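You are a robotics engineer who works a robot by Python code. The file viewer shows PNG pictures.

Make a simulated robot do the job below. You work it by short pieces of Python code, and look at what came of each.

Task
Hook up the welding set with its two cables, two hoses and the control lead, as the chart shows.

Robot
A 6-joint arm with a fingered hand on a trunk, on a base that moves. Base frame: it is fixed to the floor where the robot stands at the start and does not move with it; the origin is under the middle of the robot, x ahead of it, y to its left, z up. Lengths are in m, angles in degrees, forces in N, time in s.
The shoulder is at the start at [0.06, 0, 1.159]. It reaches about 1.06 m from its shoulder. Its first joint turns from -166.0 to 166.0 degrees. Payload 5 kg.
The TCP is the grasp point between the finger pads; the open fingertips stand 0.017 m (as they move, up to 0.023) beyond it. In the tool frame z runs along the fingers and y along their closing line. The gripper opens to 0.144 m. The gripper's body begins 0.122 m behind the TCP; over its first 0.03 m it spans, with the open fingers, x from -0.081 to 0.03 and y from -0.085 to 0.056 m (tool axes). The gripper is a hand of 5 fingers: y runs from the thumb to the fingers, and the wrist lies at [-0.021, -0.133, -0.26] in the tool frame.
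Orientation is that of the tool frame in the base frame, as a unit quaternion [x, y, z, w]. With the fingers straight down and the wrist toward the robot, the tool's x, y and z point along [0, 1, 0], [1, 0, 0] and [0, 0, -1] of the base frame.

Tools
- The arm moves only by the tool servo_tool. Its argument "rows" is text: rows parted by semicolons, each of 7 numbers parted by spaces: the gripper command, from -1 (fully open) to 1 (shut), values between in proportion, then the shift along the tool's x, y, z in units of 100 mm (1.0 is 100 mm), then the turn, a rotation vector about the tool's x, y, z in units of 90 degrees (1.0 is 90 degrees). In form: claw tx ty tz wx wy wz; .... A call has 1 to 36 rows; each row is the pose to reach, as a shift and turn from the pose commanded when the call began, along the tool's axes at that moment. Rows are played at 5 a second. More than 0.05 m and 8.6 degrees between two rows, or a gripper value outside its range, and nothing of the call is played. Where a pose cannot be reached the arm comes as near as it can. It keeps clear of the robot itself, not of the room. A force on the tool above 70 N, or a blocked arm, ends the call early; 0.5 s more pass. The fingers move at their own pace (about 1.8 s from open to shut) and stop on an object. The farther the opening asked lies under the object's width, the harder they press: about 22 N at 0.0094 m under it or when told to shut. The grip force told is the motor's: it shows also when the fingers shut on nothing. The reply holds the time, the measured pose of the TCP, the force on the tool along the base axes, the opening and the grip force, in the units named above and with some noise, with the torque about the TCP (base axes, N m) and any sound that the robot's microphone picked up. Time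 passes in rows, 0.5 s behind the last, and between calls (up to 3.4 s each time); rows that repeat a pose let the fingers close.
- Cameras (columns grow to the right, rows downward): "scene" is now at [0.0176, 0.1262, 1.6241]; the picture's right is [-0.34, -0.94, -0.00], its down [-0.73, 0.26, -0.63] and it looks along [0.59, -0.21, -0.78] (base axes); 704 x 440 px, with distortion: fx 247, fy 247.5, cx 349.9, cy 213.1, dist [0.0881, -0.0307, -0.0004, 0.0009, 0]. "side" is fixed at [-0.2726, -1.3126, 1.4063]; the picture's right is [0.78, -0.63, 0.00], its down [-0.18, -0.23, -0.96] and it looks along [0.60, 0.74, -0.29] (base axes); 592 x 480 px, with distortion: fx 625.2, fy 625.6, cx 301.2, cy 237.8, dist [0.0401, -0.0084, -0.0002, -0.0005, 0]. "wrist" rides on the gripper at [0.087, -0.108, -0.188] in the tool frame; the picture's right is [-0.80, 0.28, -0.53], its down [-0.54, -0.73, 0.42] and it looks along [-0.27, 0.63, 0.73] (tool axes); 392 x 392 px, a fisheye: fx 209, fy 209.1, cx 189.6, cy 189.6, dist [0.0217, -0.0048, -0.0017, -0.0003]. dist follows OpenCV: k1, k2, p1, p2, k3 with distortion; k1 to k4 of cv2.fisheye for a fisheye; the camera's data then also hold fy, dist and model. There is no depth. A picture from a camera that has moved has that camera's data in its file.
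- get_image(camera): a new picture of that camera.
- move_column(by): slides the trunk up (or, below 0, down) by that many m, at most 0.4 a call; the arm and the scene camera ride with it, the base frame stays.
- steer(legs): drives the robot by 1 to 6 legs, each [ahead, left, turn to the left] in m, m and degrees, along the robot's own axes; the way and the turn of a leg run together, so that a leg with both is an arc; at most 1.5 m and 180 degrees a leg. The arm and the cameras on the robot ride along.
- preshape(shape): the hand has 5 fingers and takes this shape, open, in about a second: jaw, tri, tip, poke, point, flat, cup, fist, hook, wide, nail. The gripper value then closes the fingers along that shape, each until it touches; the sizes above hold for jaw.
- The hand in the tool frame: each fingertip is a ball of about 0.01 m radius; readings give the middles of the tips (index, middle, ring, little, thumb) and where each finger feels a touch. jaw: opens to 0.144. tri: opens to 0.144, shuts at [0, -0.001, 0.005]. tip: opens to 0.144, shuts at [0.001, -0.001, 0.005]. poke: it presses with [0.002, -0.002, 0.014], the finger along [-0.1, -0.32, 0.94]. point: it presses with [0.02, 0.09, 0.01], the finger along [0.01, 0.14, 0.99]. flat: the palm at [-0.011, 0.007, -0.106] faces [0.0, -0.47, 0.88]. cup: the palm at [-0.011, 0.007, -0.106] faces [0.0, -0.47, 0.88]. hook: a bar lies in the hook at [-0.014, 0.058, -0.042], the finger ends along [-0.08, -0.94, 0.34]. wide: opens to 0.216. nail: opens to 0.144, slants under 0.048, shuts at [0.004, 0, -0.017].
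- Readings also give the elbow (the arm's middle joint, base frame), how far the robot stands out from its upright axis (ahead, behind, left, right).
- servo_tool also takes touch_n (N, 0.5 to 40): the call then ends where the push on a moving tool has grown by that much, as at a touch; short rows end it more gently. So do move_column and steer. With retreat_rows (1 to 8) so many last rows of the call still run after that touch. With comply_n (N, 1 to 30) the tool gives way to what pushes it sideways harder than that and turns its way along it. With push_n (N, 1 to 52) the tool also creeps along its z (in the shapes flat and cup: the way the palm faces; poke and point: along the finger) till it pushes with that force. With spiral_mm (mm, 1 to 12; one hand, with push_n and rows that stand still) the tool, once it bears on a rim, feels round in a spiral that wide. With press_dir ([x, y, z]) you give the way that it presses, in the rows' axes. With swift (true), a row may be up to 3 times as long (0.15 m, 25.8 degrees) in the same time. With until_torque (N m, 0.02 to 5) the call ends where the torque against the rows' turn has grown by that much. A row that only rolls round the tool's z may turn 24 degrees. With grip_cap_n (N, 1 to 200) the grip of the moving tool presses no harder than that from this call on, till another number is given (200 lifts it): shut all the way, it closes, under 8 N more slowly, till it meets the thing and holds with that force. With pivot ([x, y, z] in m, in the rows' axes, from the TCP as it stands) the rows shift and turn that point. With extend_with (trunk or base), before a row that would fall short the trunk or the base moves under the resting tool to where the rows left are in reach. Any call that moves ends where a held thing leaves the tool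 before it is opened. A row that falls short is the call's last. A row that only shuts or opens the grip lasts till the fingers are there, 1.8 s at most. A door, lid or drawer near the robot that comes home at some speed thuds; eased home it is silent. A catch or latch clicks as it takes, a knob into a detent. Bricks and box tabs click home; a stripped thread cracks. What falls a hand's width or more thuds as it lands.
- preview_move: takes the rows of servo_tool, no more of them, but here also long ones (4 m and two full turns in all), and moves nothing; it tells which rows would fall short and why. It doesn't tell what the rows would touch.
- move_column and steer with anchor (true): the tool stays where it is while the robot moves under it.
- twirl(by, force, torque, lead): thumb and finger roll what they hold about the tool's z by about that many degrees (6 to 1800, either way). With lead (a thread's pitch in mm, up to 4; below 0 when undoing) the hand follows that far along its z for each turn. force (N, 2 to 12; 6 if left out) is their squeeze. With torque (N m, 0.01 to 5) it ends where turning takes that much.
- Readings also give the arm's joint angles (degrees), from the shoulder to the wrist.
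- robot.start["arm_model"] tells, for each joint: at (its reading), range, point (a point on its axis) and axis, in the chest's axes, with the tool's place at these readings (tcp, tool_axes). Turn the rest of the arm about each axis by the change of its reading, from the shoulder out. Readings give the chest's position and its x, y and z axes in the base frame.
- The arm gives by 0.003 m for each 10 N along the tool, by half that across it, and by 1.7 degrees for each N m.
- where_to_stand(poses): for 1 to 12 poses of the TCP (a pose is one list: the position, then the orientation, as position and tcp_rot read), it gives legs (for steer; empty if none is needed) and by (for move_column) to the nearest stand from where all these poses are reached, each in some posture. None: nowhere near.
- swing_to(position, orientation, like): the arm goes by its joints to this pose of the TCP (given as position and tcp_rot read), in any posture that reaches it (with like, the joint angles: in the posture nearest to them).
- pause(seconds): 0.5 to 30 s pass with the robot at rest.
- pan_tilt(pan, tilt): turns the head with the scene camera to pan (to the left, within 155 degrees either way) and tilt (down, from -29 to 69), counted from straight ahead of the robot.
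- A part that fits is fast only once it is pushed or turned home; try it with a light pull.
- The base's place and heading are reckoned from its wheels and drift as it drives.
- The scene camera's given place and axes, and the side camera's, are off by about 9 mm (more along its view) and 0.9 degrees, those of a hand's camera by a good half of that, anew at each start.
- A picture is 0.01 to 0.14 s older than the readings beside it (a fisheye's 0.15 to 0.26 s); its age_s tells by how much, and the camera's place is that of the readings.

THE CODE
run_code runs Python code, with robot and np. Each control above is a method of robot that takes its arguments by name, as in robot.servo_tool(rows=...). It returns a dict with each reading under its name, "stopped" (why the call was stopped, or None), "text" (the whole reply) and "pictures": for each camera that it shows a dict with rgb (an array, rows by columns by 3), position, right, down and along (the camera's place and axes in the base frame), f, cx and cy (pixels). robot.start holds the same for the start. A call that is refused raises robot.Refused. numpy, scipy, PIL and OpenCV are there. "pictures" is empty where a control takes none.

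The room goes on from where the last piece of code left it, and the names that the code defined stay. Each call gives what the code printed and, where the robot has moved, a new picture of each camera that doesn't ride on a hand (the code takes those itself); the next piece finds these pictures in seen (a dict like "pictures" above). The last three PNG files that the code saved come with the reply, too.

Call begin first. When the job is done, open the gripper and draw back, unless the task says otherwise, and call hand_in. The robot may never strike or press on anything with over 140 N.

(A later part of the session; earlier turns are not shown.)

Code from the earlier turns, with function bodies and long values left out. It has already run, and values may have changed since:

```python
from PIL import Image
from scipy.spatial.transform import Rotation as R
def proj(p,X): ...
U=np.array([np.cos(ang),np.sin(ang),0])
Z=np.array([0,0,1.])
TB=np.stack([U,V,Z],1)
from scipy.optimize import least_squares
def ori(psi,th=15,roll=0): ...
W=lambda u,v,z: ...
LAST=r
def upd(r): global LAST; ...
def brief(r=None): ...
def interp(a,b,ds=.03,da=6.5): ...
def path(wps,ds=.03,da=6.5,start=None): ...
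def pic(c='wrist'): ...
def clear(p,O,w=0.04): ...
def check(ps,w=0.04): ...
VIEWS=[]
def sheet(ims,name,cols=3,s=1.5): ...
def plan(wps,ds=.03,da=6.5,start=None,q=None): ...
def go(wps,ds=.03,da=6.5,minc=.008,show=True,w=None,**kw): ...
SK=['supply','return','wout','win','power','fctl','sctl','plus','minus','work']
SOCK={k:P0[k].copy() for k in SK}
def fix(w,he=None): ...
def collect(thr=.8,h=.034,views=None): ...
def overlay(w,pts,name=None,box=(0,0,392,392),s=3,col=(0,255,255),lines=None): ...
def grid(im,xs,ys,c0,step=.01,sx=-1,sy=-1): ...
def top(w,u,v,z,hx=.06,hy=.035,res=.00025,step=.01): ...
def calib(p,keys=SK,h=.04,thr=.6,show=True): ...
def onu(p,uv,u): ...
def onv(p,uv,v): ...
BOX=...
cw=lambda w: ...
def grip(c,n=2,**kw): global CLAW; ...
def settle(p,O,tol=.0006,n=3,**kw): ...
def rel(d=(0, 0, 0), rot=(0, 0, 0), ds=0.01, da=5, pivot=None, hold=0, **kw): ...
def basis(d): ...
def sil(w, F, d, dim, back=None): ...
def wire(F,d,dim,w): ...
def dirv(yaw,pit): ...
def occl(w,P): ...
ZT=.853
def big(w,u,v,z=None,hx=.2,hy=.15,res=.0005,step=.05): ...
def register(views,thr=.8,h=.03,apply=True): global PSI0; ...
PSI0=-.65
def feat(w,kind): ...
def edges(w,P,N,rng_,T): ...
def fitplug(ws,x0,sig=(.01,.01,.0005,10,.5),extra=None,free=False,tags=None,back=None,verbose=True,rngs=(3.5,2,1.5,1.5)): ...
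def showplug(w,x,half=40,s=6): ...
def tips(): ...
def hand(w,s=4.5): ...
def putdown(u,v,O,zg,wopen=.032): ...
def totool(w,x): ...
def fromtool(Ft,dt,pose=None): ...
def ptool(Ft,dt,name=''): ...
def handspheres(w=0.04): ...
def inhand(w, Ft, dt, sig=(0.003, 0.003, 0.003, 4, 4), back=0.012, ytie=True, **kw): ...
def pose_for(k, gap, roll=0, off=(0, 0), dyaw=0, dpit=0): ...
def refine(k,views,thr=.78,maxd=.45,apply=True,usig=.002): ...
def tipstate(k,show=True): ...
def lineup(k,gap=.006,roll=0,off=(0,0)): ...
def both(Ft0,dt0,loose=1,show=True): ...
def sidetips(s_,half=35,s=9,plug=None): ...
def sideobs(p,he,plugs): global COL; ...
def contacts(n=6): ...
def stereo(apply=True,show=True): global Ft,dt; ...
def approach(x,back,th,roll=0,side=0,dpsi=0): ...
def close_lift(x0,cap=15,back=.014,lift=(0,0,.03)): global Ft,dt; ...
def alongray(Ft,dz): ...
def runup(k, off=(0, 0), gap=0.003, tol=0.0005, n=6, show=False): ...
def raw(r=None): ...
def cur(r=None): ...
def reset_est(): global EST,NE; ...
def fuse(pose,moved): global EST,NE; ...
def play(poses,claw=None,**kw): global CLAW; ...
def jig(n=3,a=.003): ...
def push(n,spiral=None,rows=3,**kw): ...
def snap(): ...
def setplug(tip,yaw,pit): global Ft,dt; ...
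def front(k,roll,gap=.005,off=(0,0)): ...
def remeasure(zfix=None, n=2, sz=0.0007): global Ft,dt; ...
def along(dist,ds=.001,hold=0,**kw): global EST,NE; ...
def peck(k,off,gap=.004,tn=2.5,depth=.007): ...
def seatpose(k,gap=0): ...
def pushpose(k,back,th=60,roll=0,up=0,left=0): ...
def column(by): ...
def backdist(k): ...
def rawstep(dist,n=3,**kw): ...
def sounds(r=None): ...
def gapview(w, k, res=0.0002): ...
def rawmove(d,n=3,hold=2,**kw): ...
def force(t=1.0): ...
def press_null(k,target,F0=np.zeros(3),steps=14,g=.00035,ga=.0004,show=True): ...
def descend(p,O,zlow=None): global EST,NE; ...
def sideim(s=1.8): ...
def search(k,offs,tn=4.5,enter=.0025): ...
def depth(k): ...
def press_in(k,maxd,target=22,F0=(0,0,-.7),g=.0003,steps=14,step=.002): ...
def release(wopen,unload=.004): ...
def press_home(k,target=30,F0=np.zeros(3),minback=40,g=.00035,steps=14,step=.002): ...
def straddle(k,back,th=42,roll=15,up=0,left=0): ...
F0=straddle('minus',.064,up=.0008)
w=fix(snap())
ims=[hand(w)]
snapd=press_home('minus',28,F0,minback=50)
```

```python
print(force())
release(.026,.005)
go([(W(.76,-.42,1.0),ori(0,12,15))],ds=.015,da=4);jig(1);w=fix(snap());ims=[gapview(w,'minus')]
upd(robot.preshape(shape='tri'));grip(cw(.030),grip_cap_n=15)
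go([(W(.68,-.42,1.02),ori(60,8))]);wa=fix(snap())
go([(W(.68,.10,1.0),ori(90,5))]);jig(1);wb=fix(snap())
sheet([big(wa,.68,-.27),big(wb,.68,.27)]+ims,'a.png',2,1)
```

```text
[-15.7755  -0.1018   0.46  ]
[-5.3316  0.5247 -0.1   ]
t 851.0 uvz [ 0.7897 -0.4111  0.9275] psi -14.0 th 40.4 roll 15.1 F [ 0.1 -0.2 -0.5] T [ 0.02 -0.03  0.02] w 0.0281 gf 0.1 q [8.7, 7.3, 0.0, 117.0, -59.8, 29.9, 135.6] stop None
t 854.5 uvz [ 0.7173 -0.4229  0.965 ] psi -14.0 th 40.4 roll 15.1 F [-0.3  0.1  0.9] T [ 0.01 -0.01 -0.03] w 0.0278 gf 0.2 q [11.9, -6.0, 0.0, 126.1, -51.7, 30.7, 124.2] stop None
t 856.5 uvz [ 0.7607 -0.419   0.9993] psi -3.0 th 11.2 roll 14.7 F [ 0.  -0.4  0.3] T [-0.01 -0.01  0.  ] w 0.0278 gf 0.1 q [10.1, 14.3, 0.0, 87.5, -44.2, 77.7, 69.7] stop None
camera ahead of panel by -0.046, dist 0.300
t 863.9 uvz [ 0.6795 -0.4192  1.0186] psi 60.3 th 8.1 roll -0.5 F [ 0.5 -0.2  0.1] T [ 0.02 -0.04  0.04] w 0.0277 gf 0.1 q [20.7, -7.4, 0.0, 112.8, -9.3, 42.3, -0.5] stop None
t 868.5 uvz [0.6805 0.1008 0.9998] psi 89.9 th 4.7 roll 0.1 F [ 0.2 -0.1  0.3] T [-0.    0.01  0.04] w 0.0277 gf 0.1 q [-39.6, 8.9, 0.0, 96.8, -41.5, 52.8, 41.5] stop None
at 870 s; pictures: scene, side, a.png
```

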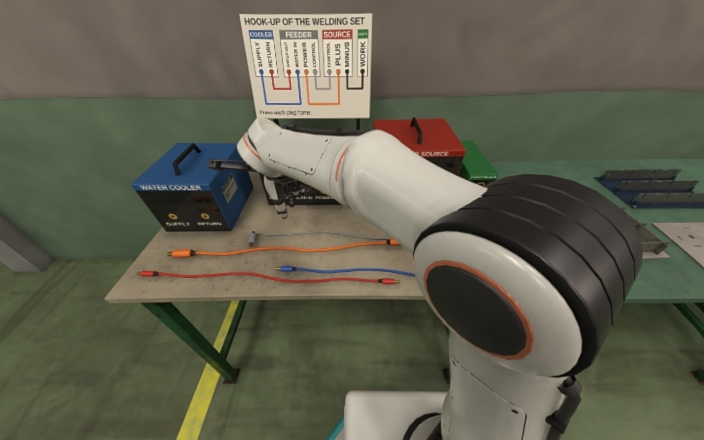

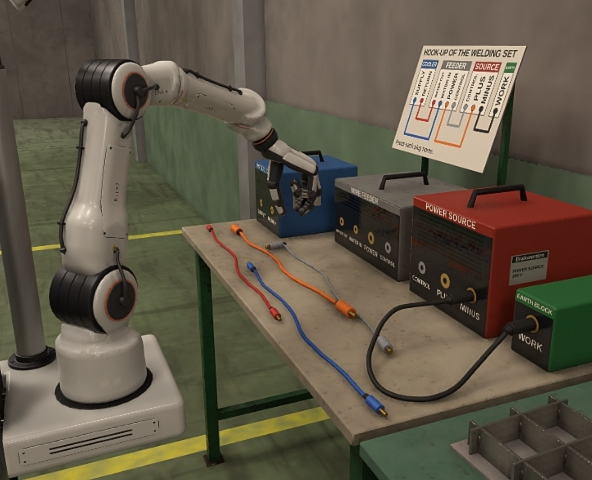

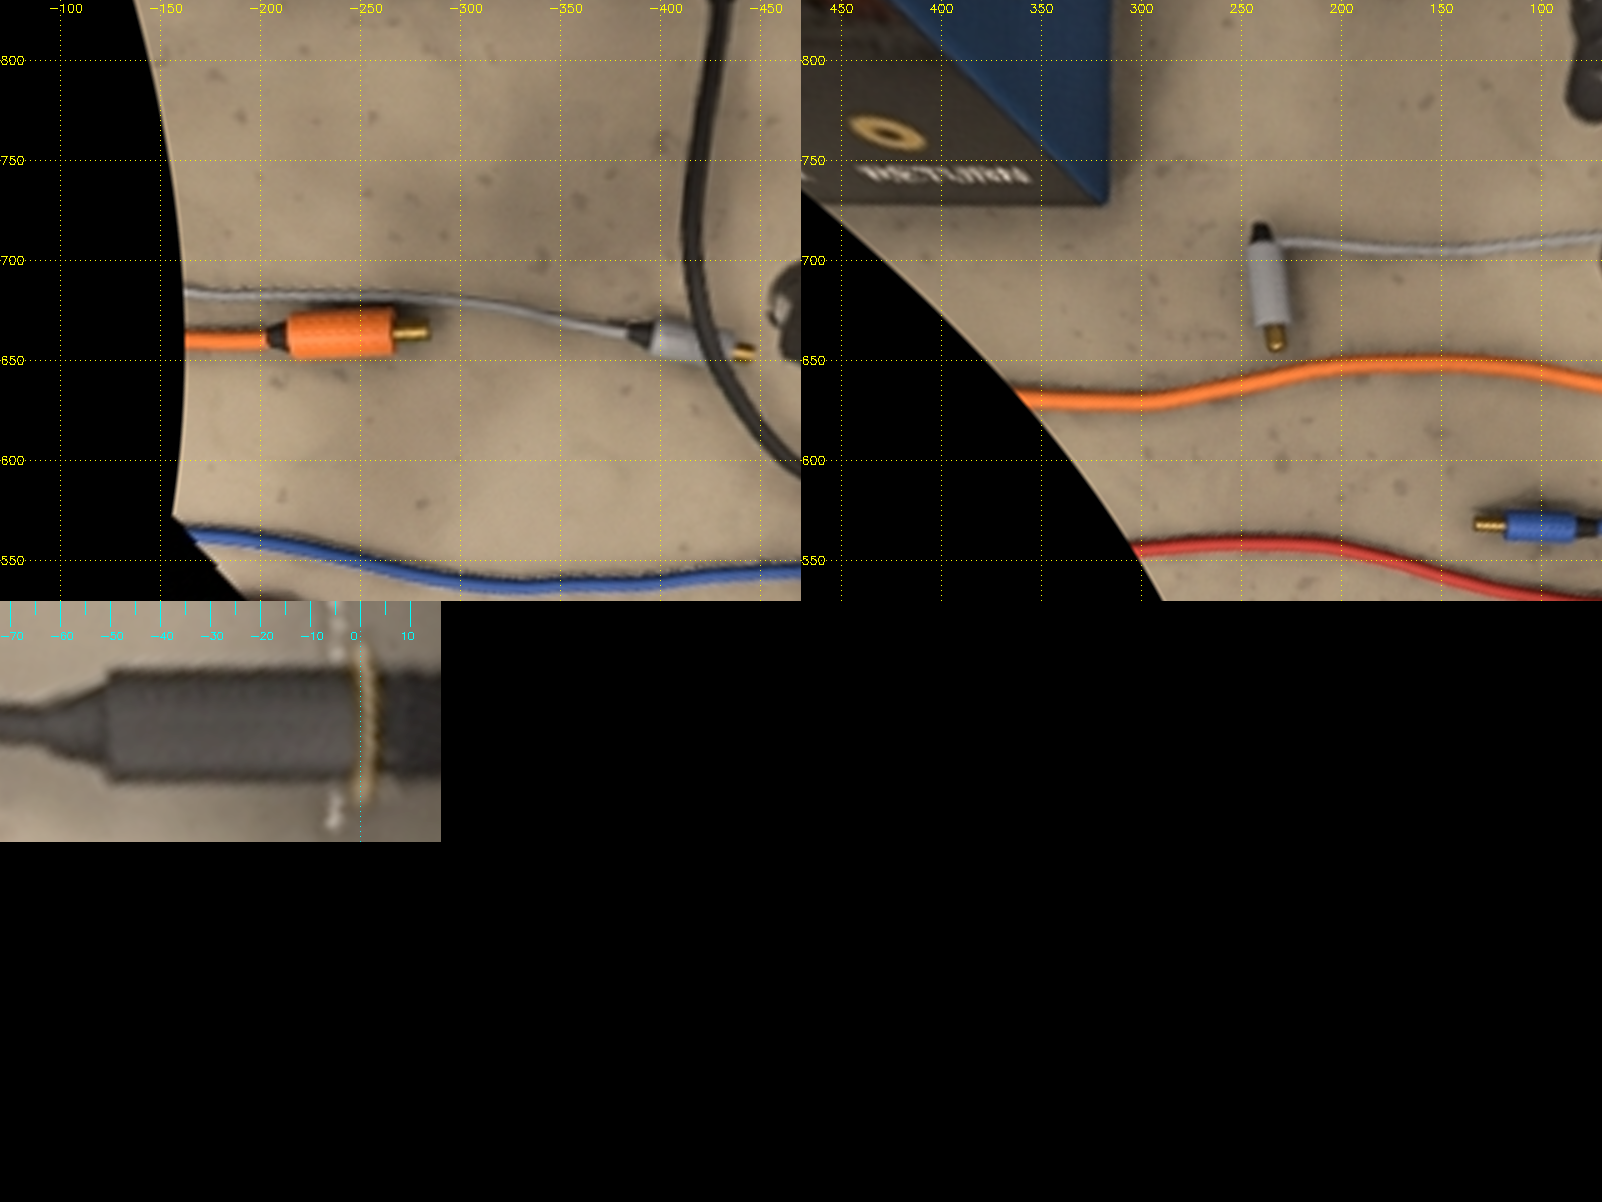

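```python
go([(W(.66,-.15,1.02),ori(55,12))])
r=upd(robot.steer(legs=[[0,.22,0]]));reset_est();brief();print(r['robot x, y, heading'])
N0=len(VIEWS)
for (u,v,z,psi,th,ro) in [(.68,.05,.98,55,12,0),(.72,-.08,.96,25,12,10),(.70,-.25,.98,35,15,0),(.73,-.25,.97,10,10,15),(.74,.0,.97,5,10,0),(.64,.28,.98,50,15,0)]:
    go([(W(u,v,z),ori(psi,th,ro))],show=False);jig(2);snap()
SKall=list(SK);SK=[k for k in SKall if k not in('work','minus')]
register(range(N0,len(VIEWS)),apply=False)
SK=SKall
def register(views,thr=.8,h=.03,apply=True,skip=()):
    OB,ims=collect(thr,h,views);OB=[o for o in OB if o[1] not in skip];c=np.mean([SOCK[o[1]] for o in OB],0);ws={n:fix(VIEWS[n]) for n in views}
    Tf=lambda x,X:c+R.from_rotvec([0,0,x[3]]).as_matrix()@(X-c)+TB@x[:3]
    f=lambda x:np.r_[np.concatenate([proj(ws[n],Tf(x,SOCK[k]))-uv for n,k,uv,s in OB])/.4,x[:2]/.02,x[2]/.002,x[3]/.02]
    s=least_squares(f,np.zeros(4),loss='soft_l1',x_scale=.001)
    print('register',len(OB),sorted(set(o[1] for o in OB)),'shift mm',s.x[:3]*1000,'deg %.2f'%np.degrees(s.x[3]),'rms %.2f'%(s.fun[:-4].std()*.4))
    if apply:
        global PSI0
        for k in SK: SOCK[k]=Tf(s.x,SOCK[k])
        for k,(a_,b_) in BOX.items():
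            m=TB@((np.array(a_)+b_)/2);d=(Tf(s.x,m)-m)@TB;BOX[k]=(list(np.array(a_)+d),list(np.array(b_)+d))
        PSI0+=np.degrees(s.x[3])
DONE=['work','minus']
register(range(N0,len(VIEWS)),skip=DONE)
for k in ('fctl','sctl','plus','power'): refine(k,range(N0,len(VIEWS)))
print(PSI0)
```

```text
t 872.2 uvz [ 0.6595 -0.1521  1.0186] psi 54.9 th 12.8 roll 0.1 F [ 0.2 -0.  -0.3] T [0.03 0.02 0.02] w 0.0277 gf 0.0 q [-18.9, -13.0, 0.0, 118.7, -45.6, 53.8, 59.8] stop None
t 874.1 uvz [0.6617 0.0624 1.0186] psi 55.0 th 12.4 roll 0.0 F [-0.7  0.2 -0.1] T [-0.02 -0.02  0.02] w 0.0277 gf 0.0 q [-19.2, -12.8, 0.0, 118.4, -46.1, 54.3, 59.9] stop None
[0.0833, -0.0694, -16.7]
register 21 ['fctl', 'plus', 'power', 'return', 'sctl', 'supply', 'win', 'wout'] shift mm [-2.2636  4.1261  0.8287] deg 0.10 rms 0.46
register 21 ['fctl', 'plus', 'power', 'return', 'sctl', 'supply', 'win', 'wout'] shift mm [-2.2636  4.1261  0.8287] deg 0.10 rms 0.46
refine fctl [109, 110, 112, 113] shift [ 0.2  0.3 -0.5] sd [0.4 0.4 0.7] res [ 0.4  0.3 -0.4 -0.3  0.   0.   0.1  0.2]
    [ 0.8616 -0.0772  0.9234]
refine sctl [110, 111, 112] shift [ 0.4 -1.7 -0.6] sd [0.6 0.7 1.2] res [-0.  -0.5  0.6  0.2 -0.3  0.2]
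    [ 0.8572 -0.2333  0.924 ]
refine plus [110, 111, 112] shift [ 0.3 -1.6 -0.7] sd [0.7 1.1 1.3] res [ 0.1 -0.5  0.6  0.2 -0.4  0.2]
    [ 0.856  -0.3212  0.924 ]
refine power [109, 110, 113] shift [ 0.1  0.5 -0.3] sd [0.6 0.5 1.3] res [ 0.1  0.4 -0.4 -0.3  0.1  0.1]
    [0.8629 0.0092 0.9231]
-0.6811861172041473
at 897 s; pictures: scene, side
```

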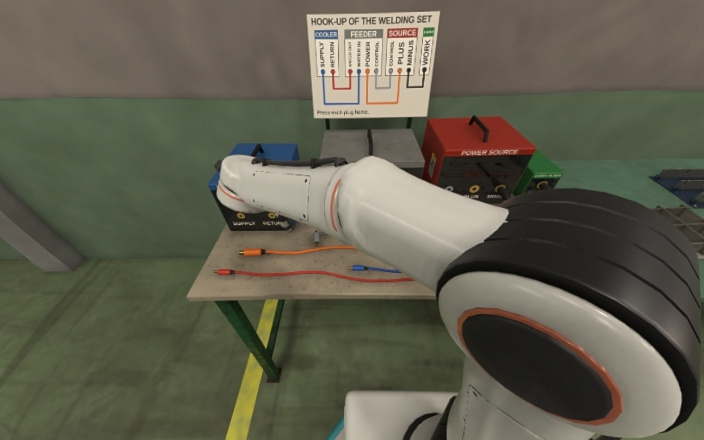

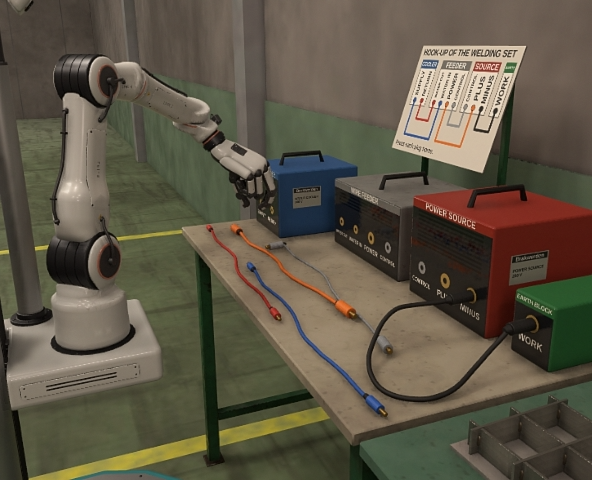

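```python
COL='grey'
wps=[(W(.68,.22,1.0),ori(110,5)),(W(.70,.22,.97),ori(160,4)),(W(.71,.235,.93),ori(184,4))]
ps,Q,e,stp=plan(wps);print(e,stp,np.round(Q.min(0)),np.round(Q.max(0)),check(ps,.03))
go(wps,minc=.004);jig(2);wa=fix(snap())
xg=fitplug([wa],[.668,.238,ZT+.0093,186,0],rngs=(5,3,2,1.5))
print(clear(W(.692,.240,ZT+.016),ori(186,4),.028))
sheet([showplug(wa,xg),big(wa,.68,.24,hx=.12,hy=.12)],'a.png',2,1)
```

```text
5.6986361915060517e-08 8.818736587121284 [ -46.   -2.    0.   78.  -61.   40. -117.] [-13.  30.   0. 112.  20.  87.  89.] ((0.0096, 'cool', 6), 0.0615)
t 904.7 uvz [0.7115 0.2356 0.9305] psi -175.6 th 3.8 roll -0.1 F [ 0.1 -0.7  0.7] T [ 0.01 -0.01  0.01] w 0.0277 gf 0.1 q [-14.1, 30.0, 0.0, 77.4, 13.5, 87.5, -116.8] stop None
plug grey [  0.6689   0.2385   0.8625 187.4032  -0.0601] n [60] cost 5.4 
((0.0158, 'cool', 11), 0.0005)
at 907 s; pictures: scene, side, a.png
```

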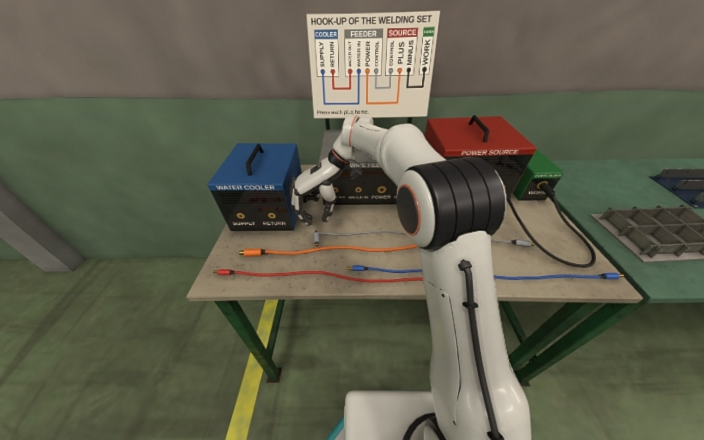

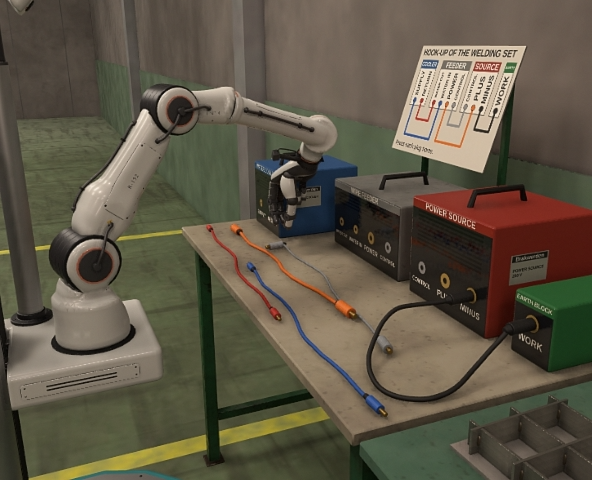

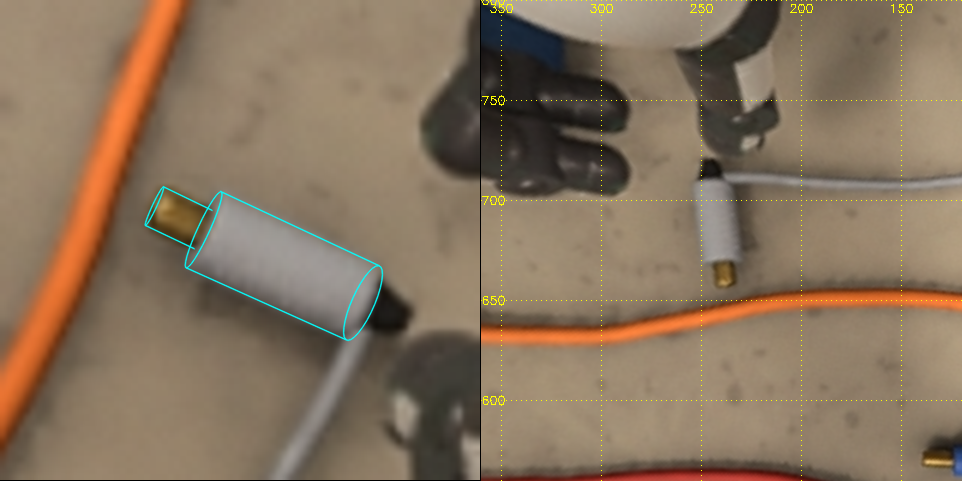

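```python
O=approach(xg,.023,4)
w0=fix(snap());x0=fitplug([w0],xg,back=.02);ptool(*totool(w0,x0))
ims=close_lift(x0,cap=14,lift=(-.005,-.005,.03))
contacts()
sheet(ims,'a.png',4,1)
```

```text
clear ((0.0128, 'cool', 11), 0.0005)
t 915.0 uvz [0.6915 0.2419 0.8684] psi -172.7 th 4.0 roll -0.1 F [ 0.4 -0.3  0.7] T [ 0.03  0.01 -0.01] w 0.0278 gf 0.1 q [-15.4, 31.7, 0.0, 83.9, 17.4, 81.2, -121.2] stop stopped in row 13: the force on the tool changed by as much as was asked; the commanded pose now lies on the row's line, as far along as the tool got
   >> touch: [-, [-0.0179, 0.021, 0.0171], -, -, -]
   >> stopped in row 13: the force on the tool changed by as much as was asked; the commanded pose now lies on the row's line, as far along as the tool got
plug grey [  0.6679   0.2378   0.8626 189.2833  -0.0689] n [40] cost 8.5 
   in hand  F mm [23.6 -0.6  7.5] yaw(y) -1.8 pitch(z) 4.1 axis at x=0 [0.  0.2 5.8]
t 917.3 uvz [0.6914 0.2418 0.868 ] psi -172.7 th 4.1 roll -0.0 F [-0.1 -0.1  0.2] T [ 0.02 -0.    0.  ] w 0.0164 gf 14.0 q [-15.4, 31.7, 0.0, 83.9, 17.3, 81.2, -121.1] stop None
   >> touch: [[0.0129, 0.0098, 0.006], [-0.013, 0.0099, 0.0049], -, -, [-0.0002, -0.0093, 0.0067]]
   tips [[0.0131, 0.0183, 0.0052], [-0.0131, 0.0179, 0.0051], [-0.0002, -0.0185, 0.0034]]
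plug grey [   0.6682    0.2388    0.8624 -170.3308   -0.009 ] n [34] cost 5.8 
   in hand  F mm [23.2  0.4  7.6] yaw(y) -2.2 pitch(z) 4.0 axis at x=0 [0.  1.3 6. ]
t 919.5 uvz [0.687  0.2371 0.898 ] psi -172.7 th 4.0 roll -0.0 F [ 0.1  1.  -0.1] T [ 0.01 -0.02 -0.03] w 0.0164 gf 13.9 q [-15.0, 29.1, 0.0, 83.5, 15.4, 84.3, -120.5] stop None
   >> touch: [[0.0128, 0.0094, 0.0076], [-0.0132, 0.01, 0.0053], -, -, [0.0006, -0.0092, 0.0061]]
   tips [[0.0131, 0.0183, 0.0052], [-0.0131, 0.0179, 0.0051], [-0.0002, -0.0185, 0.0034]]
   in hand  F mm [22.9  0.5  7.5] yaw(y) -2.1 pitch(z) 3.8 axis at x=0 [0.  1.3 5.9]
   contacts [[12.6, 10.3, 7.4], [-12.9, 10.0, 5.0], [0.2, -9.7, 5.8]] tips [[11.9, 18.1, 5.0], [-13.1, 17.9, 5.1], [0.2, -17.9, 4.0]] w 16.4
at 923 s; pictures: scene, side, a.png
```

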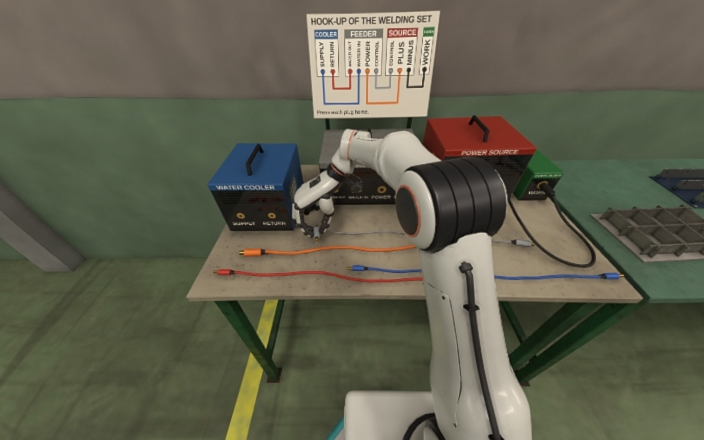

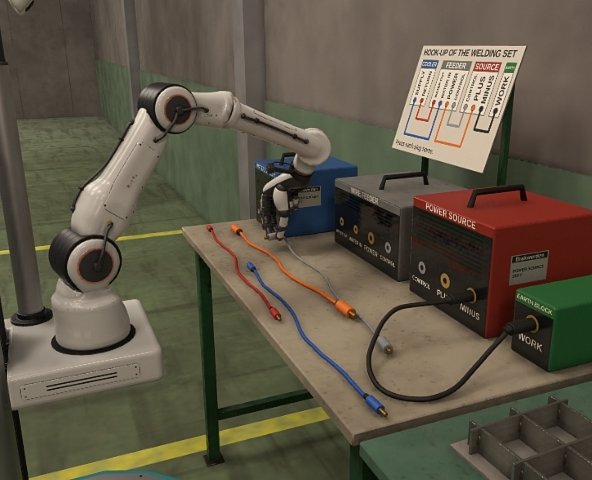

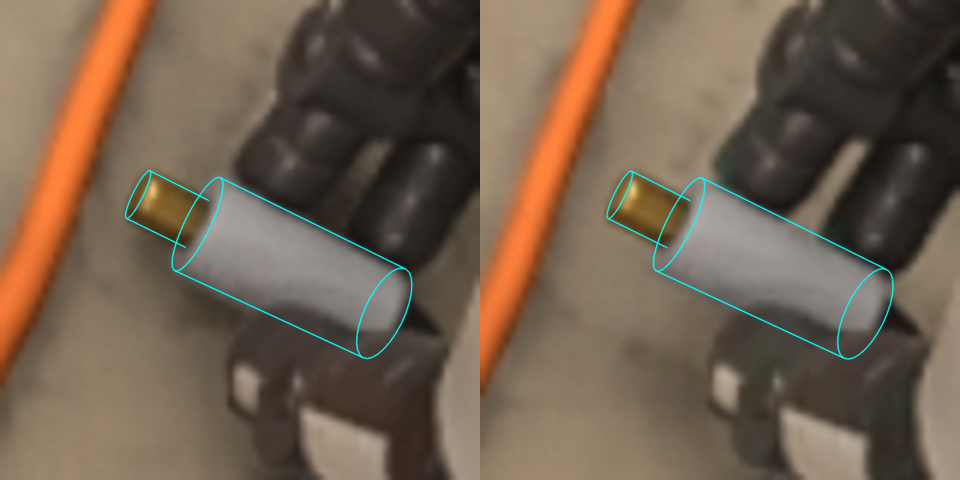

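```python
import inspect
brief()
s=pic('scene');w=fix(snap())
overlay(s,[],box=(0,0,704,440),s=2.4,name='a.png')
Image.fromarray(np.asarray(sideim(3))).save('b.png')
sheet([w],'c.png',1,2.4)
```

```text
t 923.1 uvz [0.6868 0.2372 0.8979] psi -172.7 th 4.1 roll -0.0 F [ 0.   0.3 -0.5] T [-0.02 -0.02  0.02] w 0.0164 gf 13.9 q [-15.0, 29.1, 0.0, 83.4, 15.4, 84.4, -120.5] stop None
   >> touch: [[0.0121, 0.0098, 0.0074], [-0.0127, 0.01, 0.0052], -, -, [0.0001, -0.0102, 0.0065]]
at 924 s; pictures: scene, side, a.png, b.png, c.png
```

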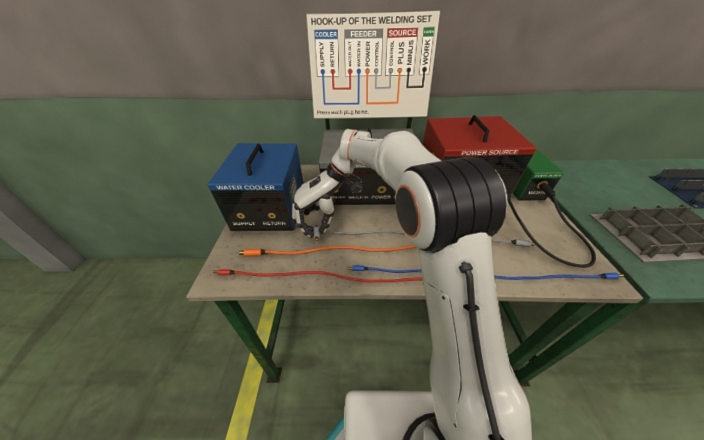

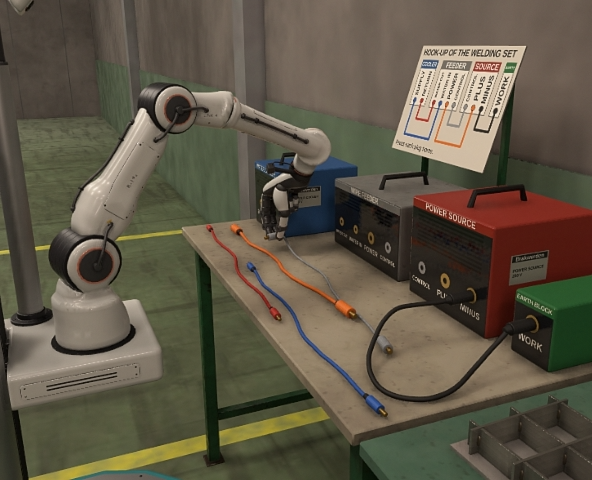

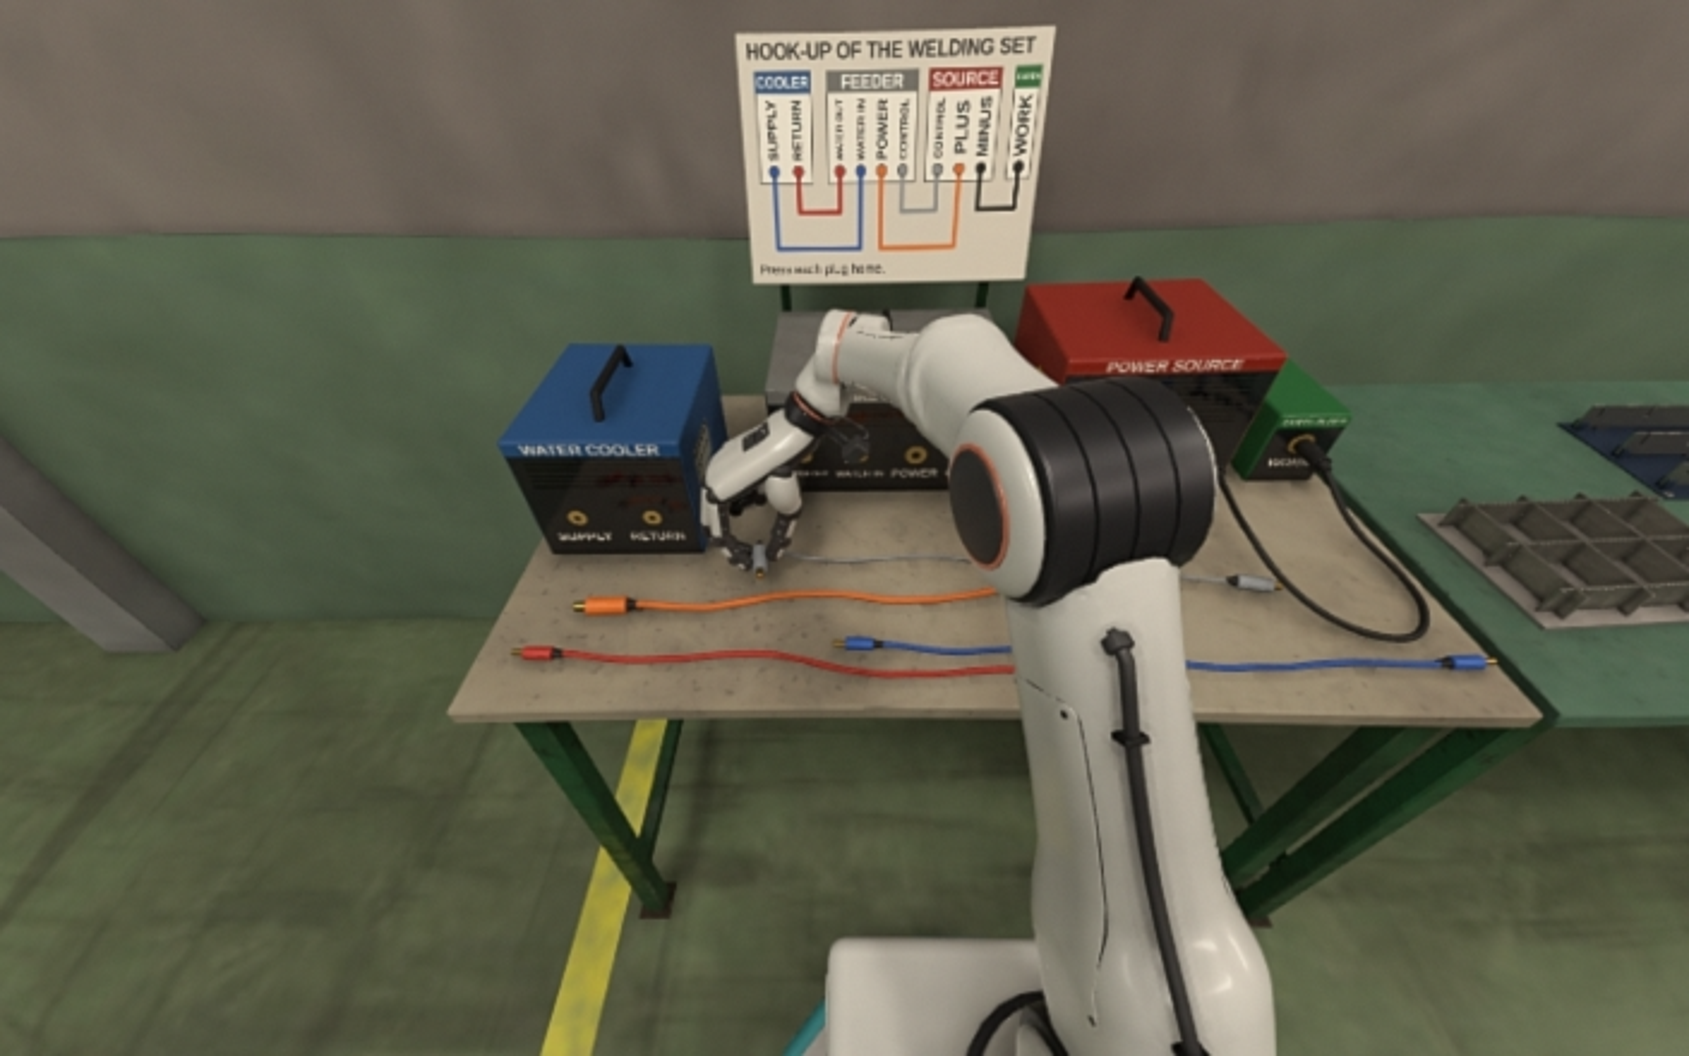

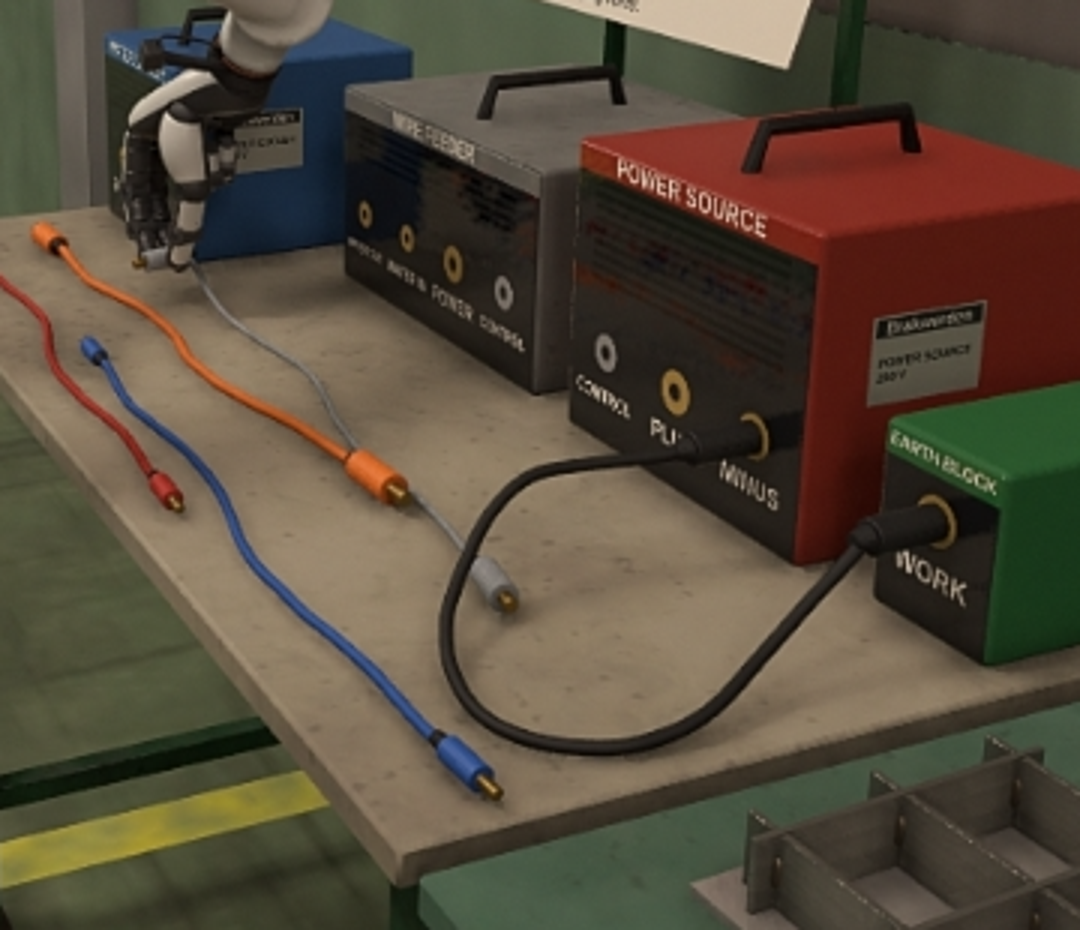

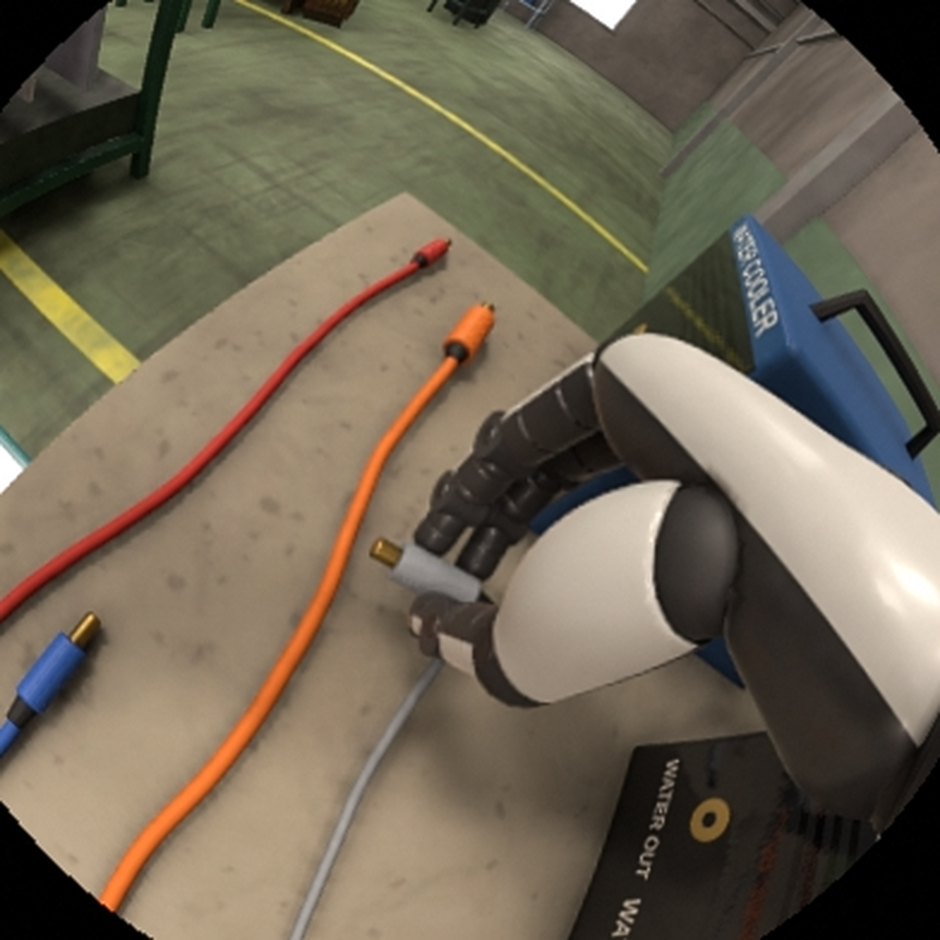

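```python
O=cur()[1]
wps=[(W(.70,.21,.95),O),(W(.72,.19,1.02),ori(160,4)),(W(.74,.20,1.09),ori(120,4)),(W(.77,.24,1.12),ori(95,4))]
ps,Q,e,stp=plan(wps,.02,5);print(e,stp,check(ps,.02),np.round(Q.min(0)),np.round(Q.max(0)))
wps2=wps+[(W(.78,.30,1.16),ori(90,4)),(W(.78,.38,1.18),ori(90,4))]
ps,Q,e,stp=plan(wps2,.02,5);print(e,stp,check(ps,.02),np.round(Q.min(0)),np.round(Q.max(0)))
go(wps,ds=.015,da=5);contacts(2)
w=fix(snap())
sheet([np.asarray(sideim(2.2)),np.asarray(overlay(w,[],s=1.8))],'a.png',2,1)
```

```text
7.602237419099128e-09 9.056497756890927 ((0.0265, 'cool', 11), 0.047) [ -26.    8.    0.   74.  -29.   60. -122.] [-10.  28.   0.  86.  14.  93.   7.]
1.0708918479630705e-08 9.235836432170835 ((0.0265, 'cool', 11), 0.047) [ -39.    8.    0.   26.  -49.   60. -122.] [-10.  40.   0.  86.  14.  98.  12.]
t 928.9 uvz [0.7692 0.239  1.1202] psi 94.6 th 3.9 roll -0.3 F [ 0.3 -0.9 -0.7] T [0.02 0.01 0.01] w 0.0164 gf 13.7 q [-26.3, 13.6, 0.0, 74.1, -29.6, 66.2, 7.6] stop None
   >> touch: [[0.0119, 0.0095, 0.0073], [-0.0118, 0.0105, 0.0049], -, -, [-0.0005, -0.0097, 0.0061]]
   contacts [[12.2, 10.3, 7.3], [-11.8, 9.8, 4.6], [0.0, -9.8, 5.8]] tips [[12.1, 17.1, 5.2], [-11.7, 17.5, 4.8], [0.3, -18.5, 4.3]] w 16.4
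at 931 s; pictures: scene, side, a.png
```

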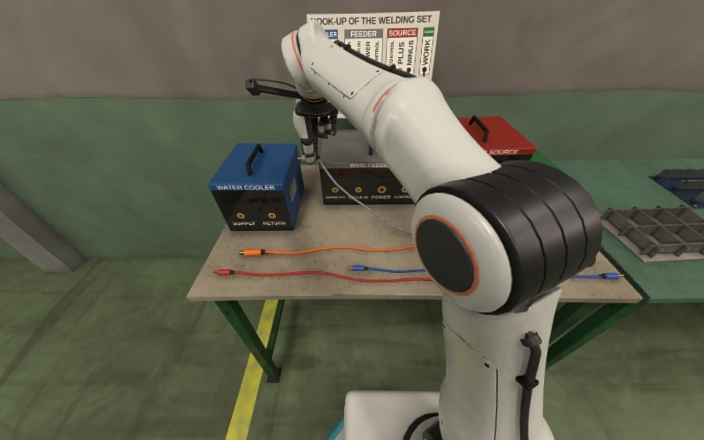

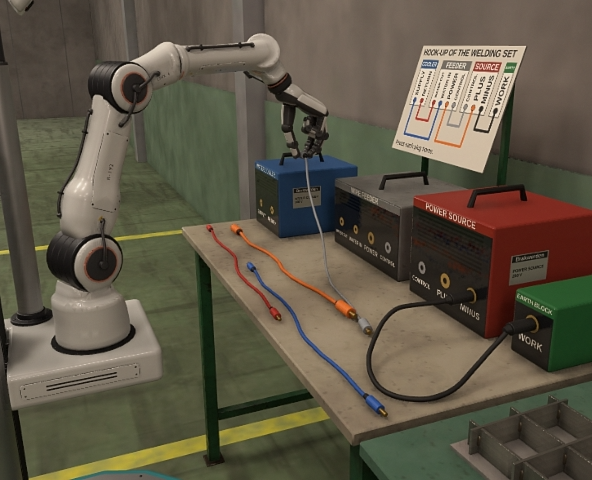

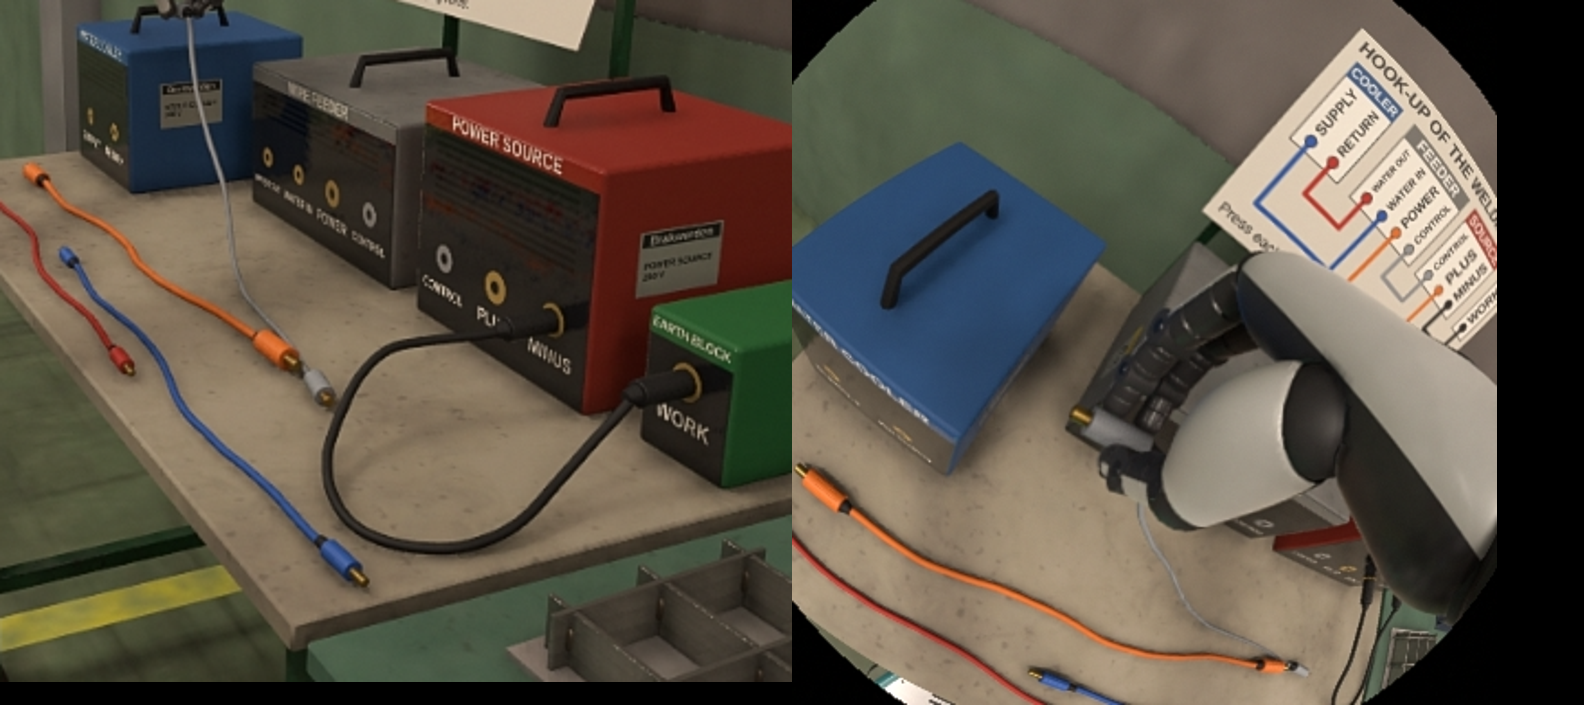

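```python
ims=[]
go([(W(.78,.29,1.16),ori(90,4))],ds=.008,da=3);ims.append(np.asarray(sideim(2)))
go([(W(.78,.34,1.19),ori(90,4))],ds=.008,da=3);contacts(2);ims.append(np.asarray(sideim(2)))
w=fix(snap());ims.append(np.asarray(overlay(w,[],s=1.8)));ims.append(big(w,.68,-.15,hx=.2,hy=.15,res=.0006))
sheet(ims,'a.png',2,1)
```

```text
t 932.7 uvz [0.7803 0.2918 1.1608] psi 90.1 th 4.1 roll 0.2 F [ 0.1 -0.4 -0.4] T [ 0.04  0.01 -0.02] w 0.0164 gf 14.4 q [-31.5, 22.4, 0.0, 56.2, -38.9, 80.3, 10.9] stop None
   >> touch: [[0.0132, 0.0095, 0.0068], [-0.0123, 0.0103, 0.0045], -, -, [0.0, -0.0098, 0.0067]]
t 935.4 uvz [0.7805 0.3387 1.1891] psi 90.3 th 4.1 roll 0.1 F [ 0.2  0.3 -0.1] T [-0.03 -0.01  0.01] w 0.013 gf 13.9 q [-35.4, 32.2, 0.0, 37.1, -45.3, 93.1, 6.8] stop None
   >> touch: [[0.0121, 0.0091, 0.0068], [-0.0125, 0.0081, 0.0065], -, -, [-0.0006, -0.0094, 0.0069]]
   contacts [[11.7, 9.8, 7.0], [-11.6, 8.8, 5.0], [0.0, -10.3, 6.7]] tips [[12.1, 17.1, 5.2], [-11.7, 17.5, 4.8], [0.4, -18.6, 4.7]] w 14.7
at 937 s; pictures: scene, side, a.png
```

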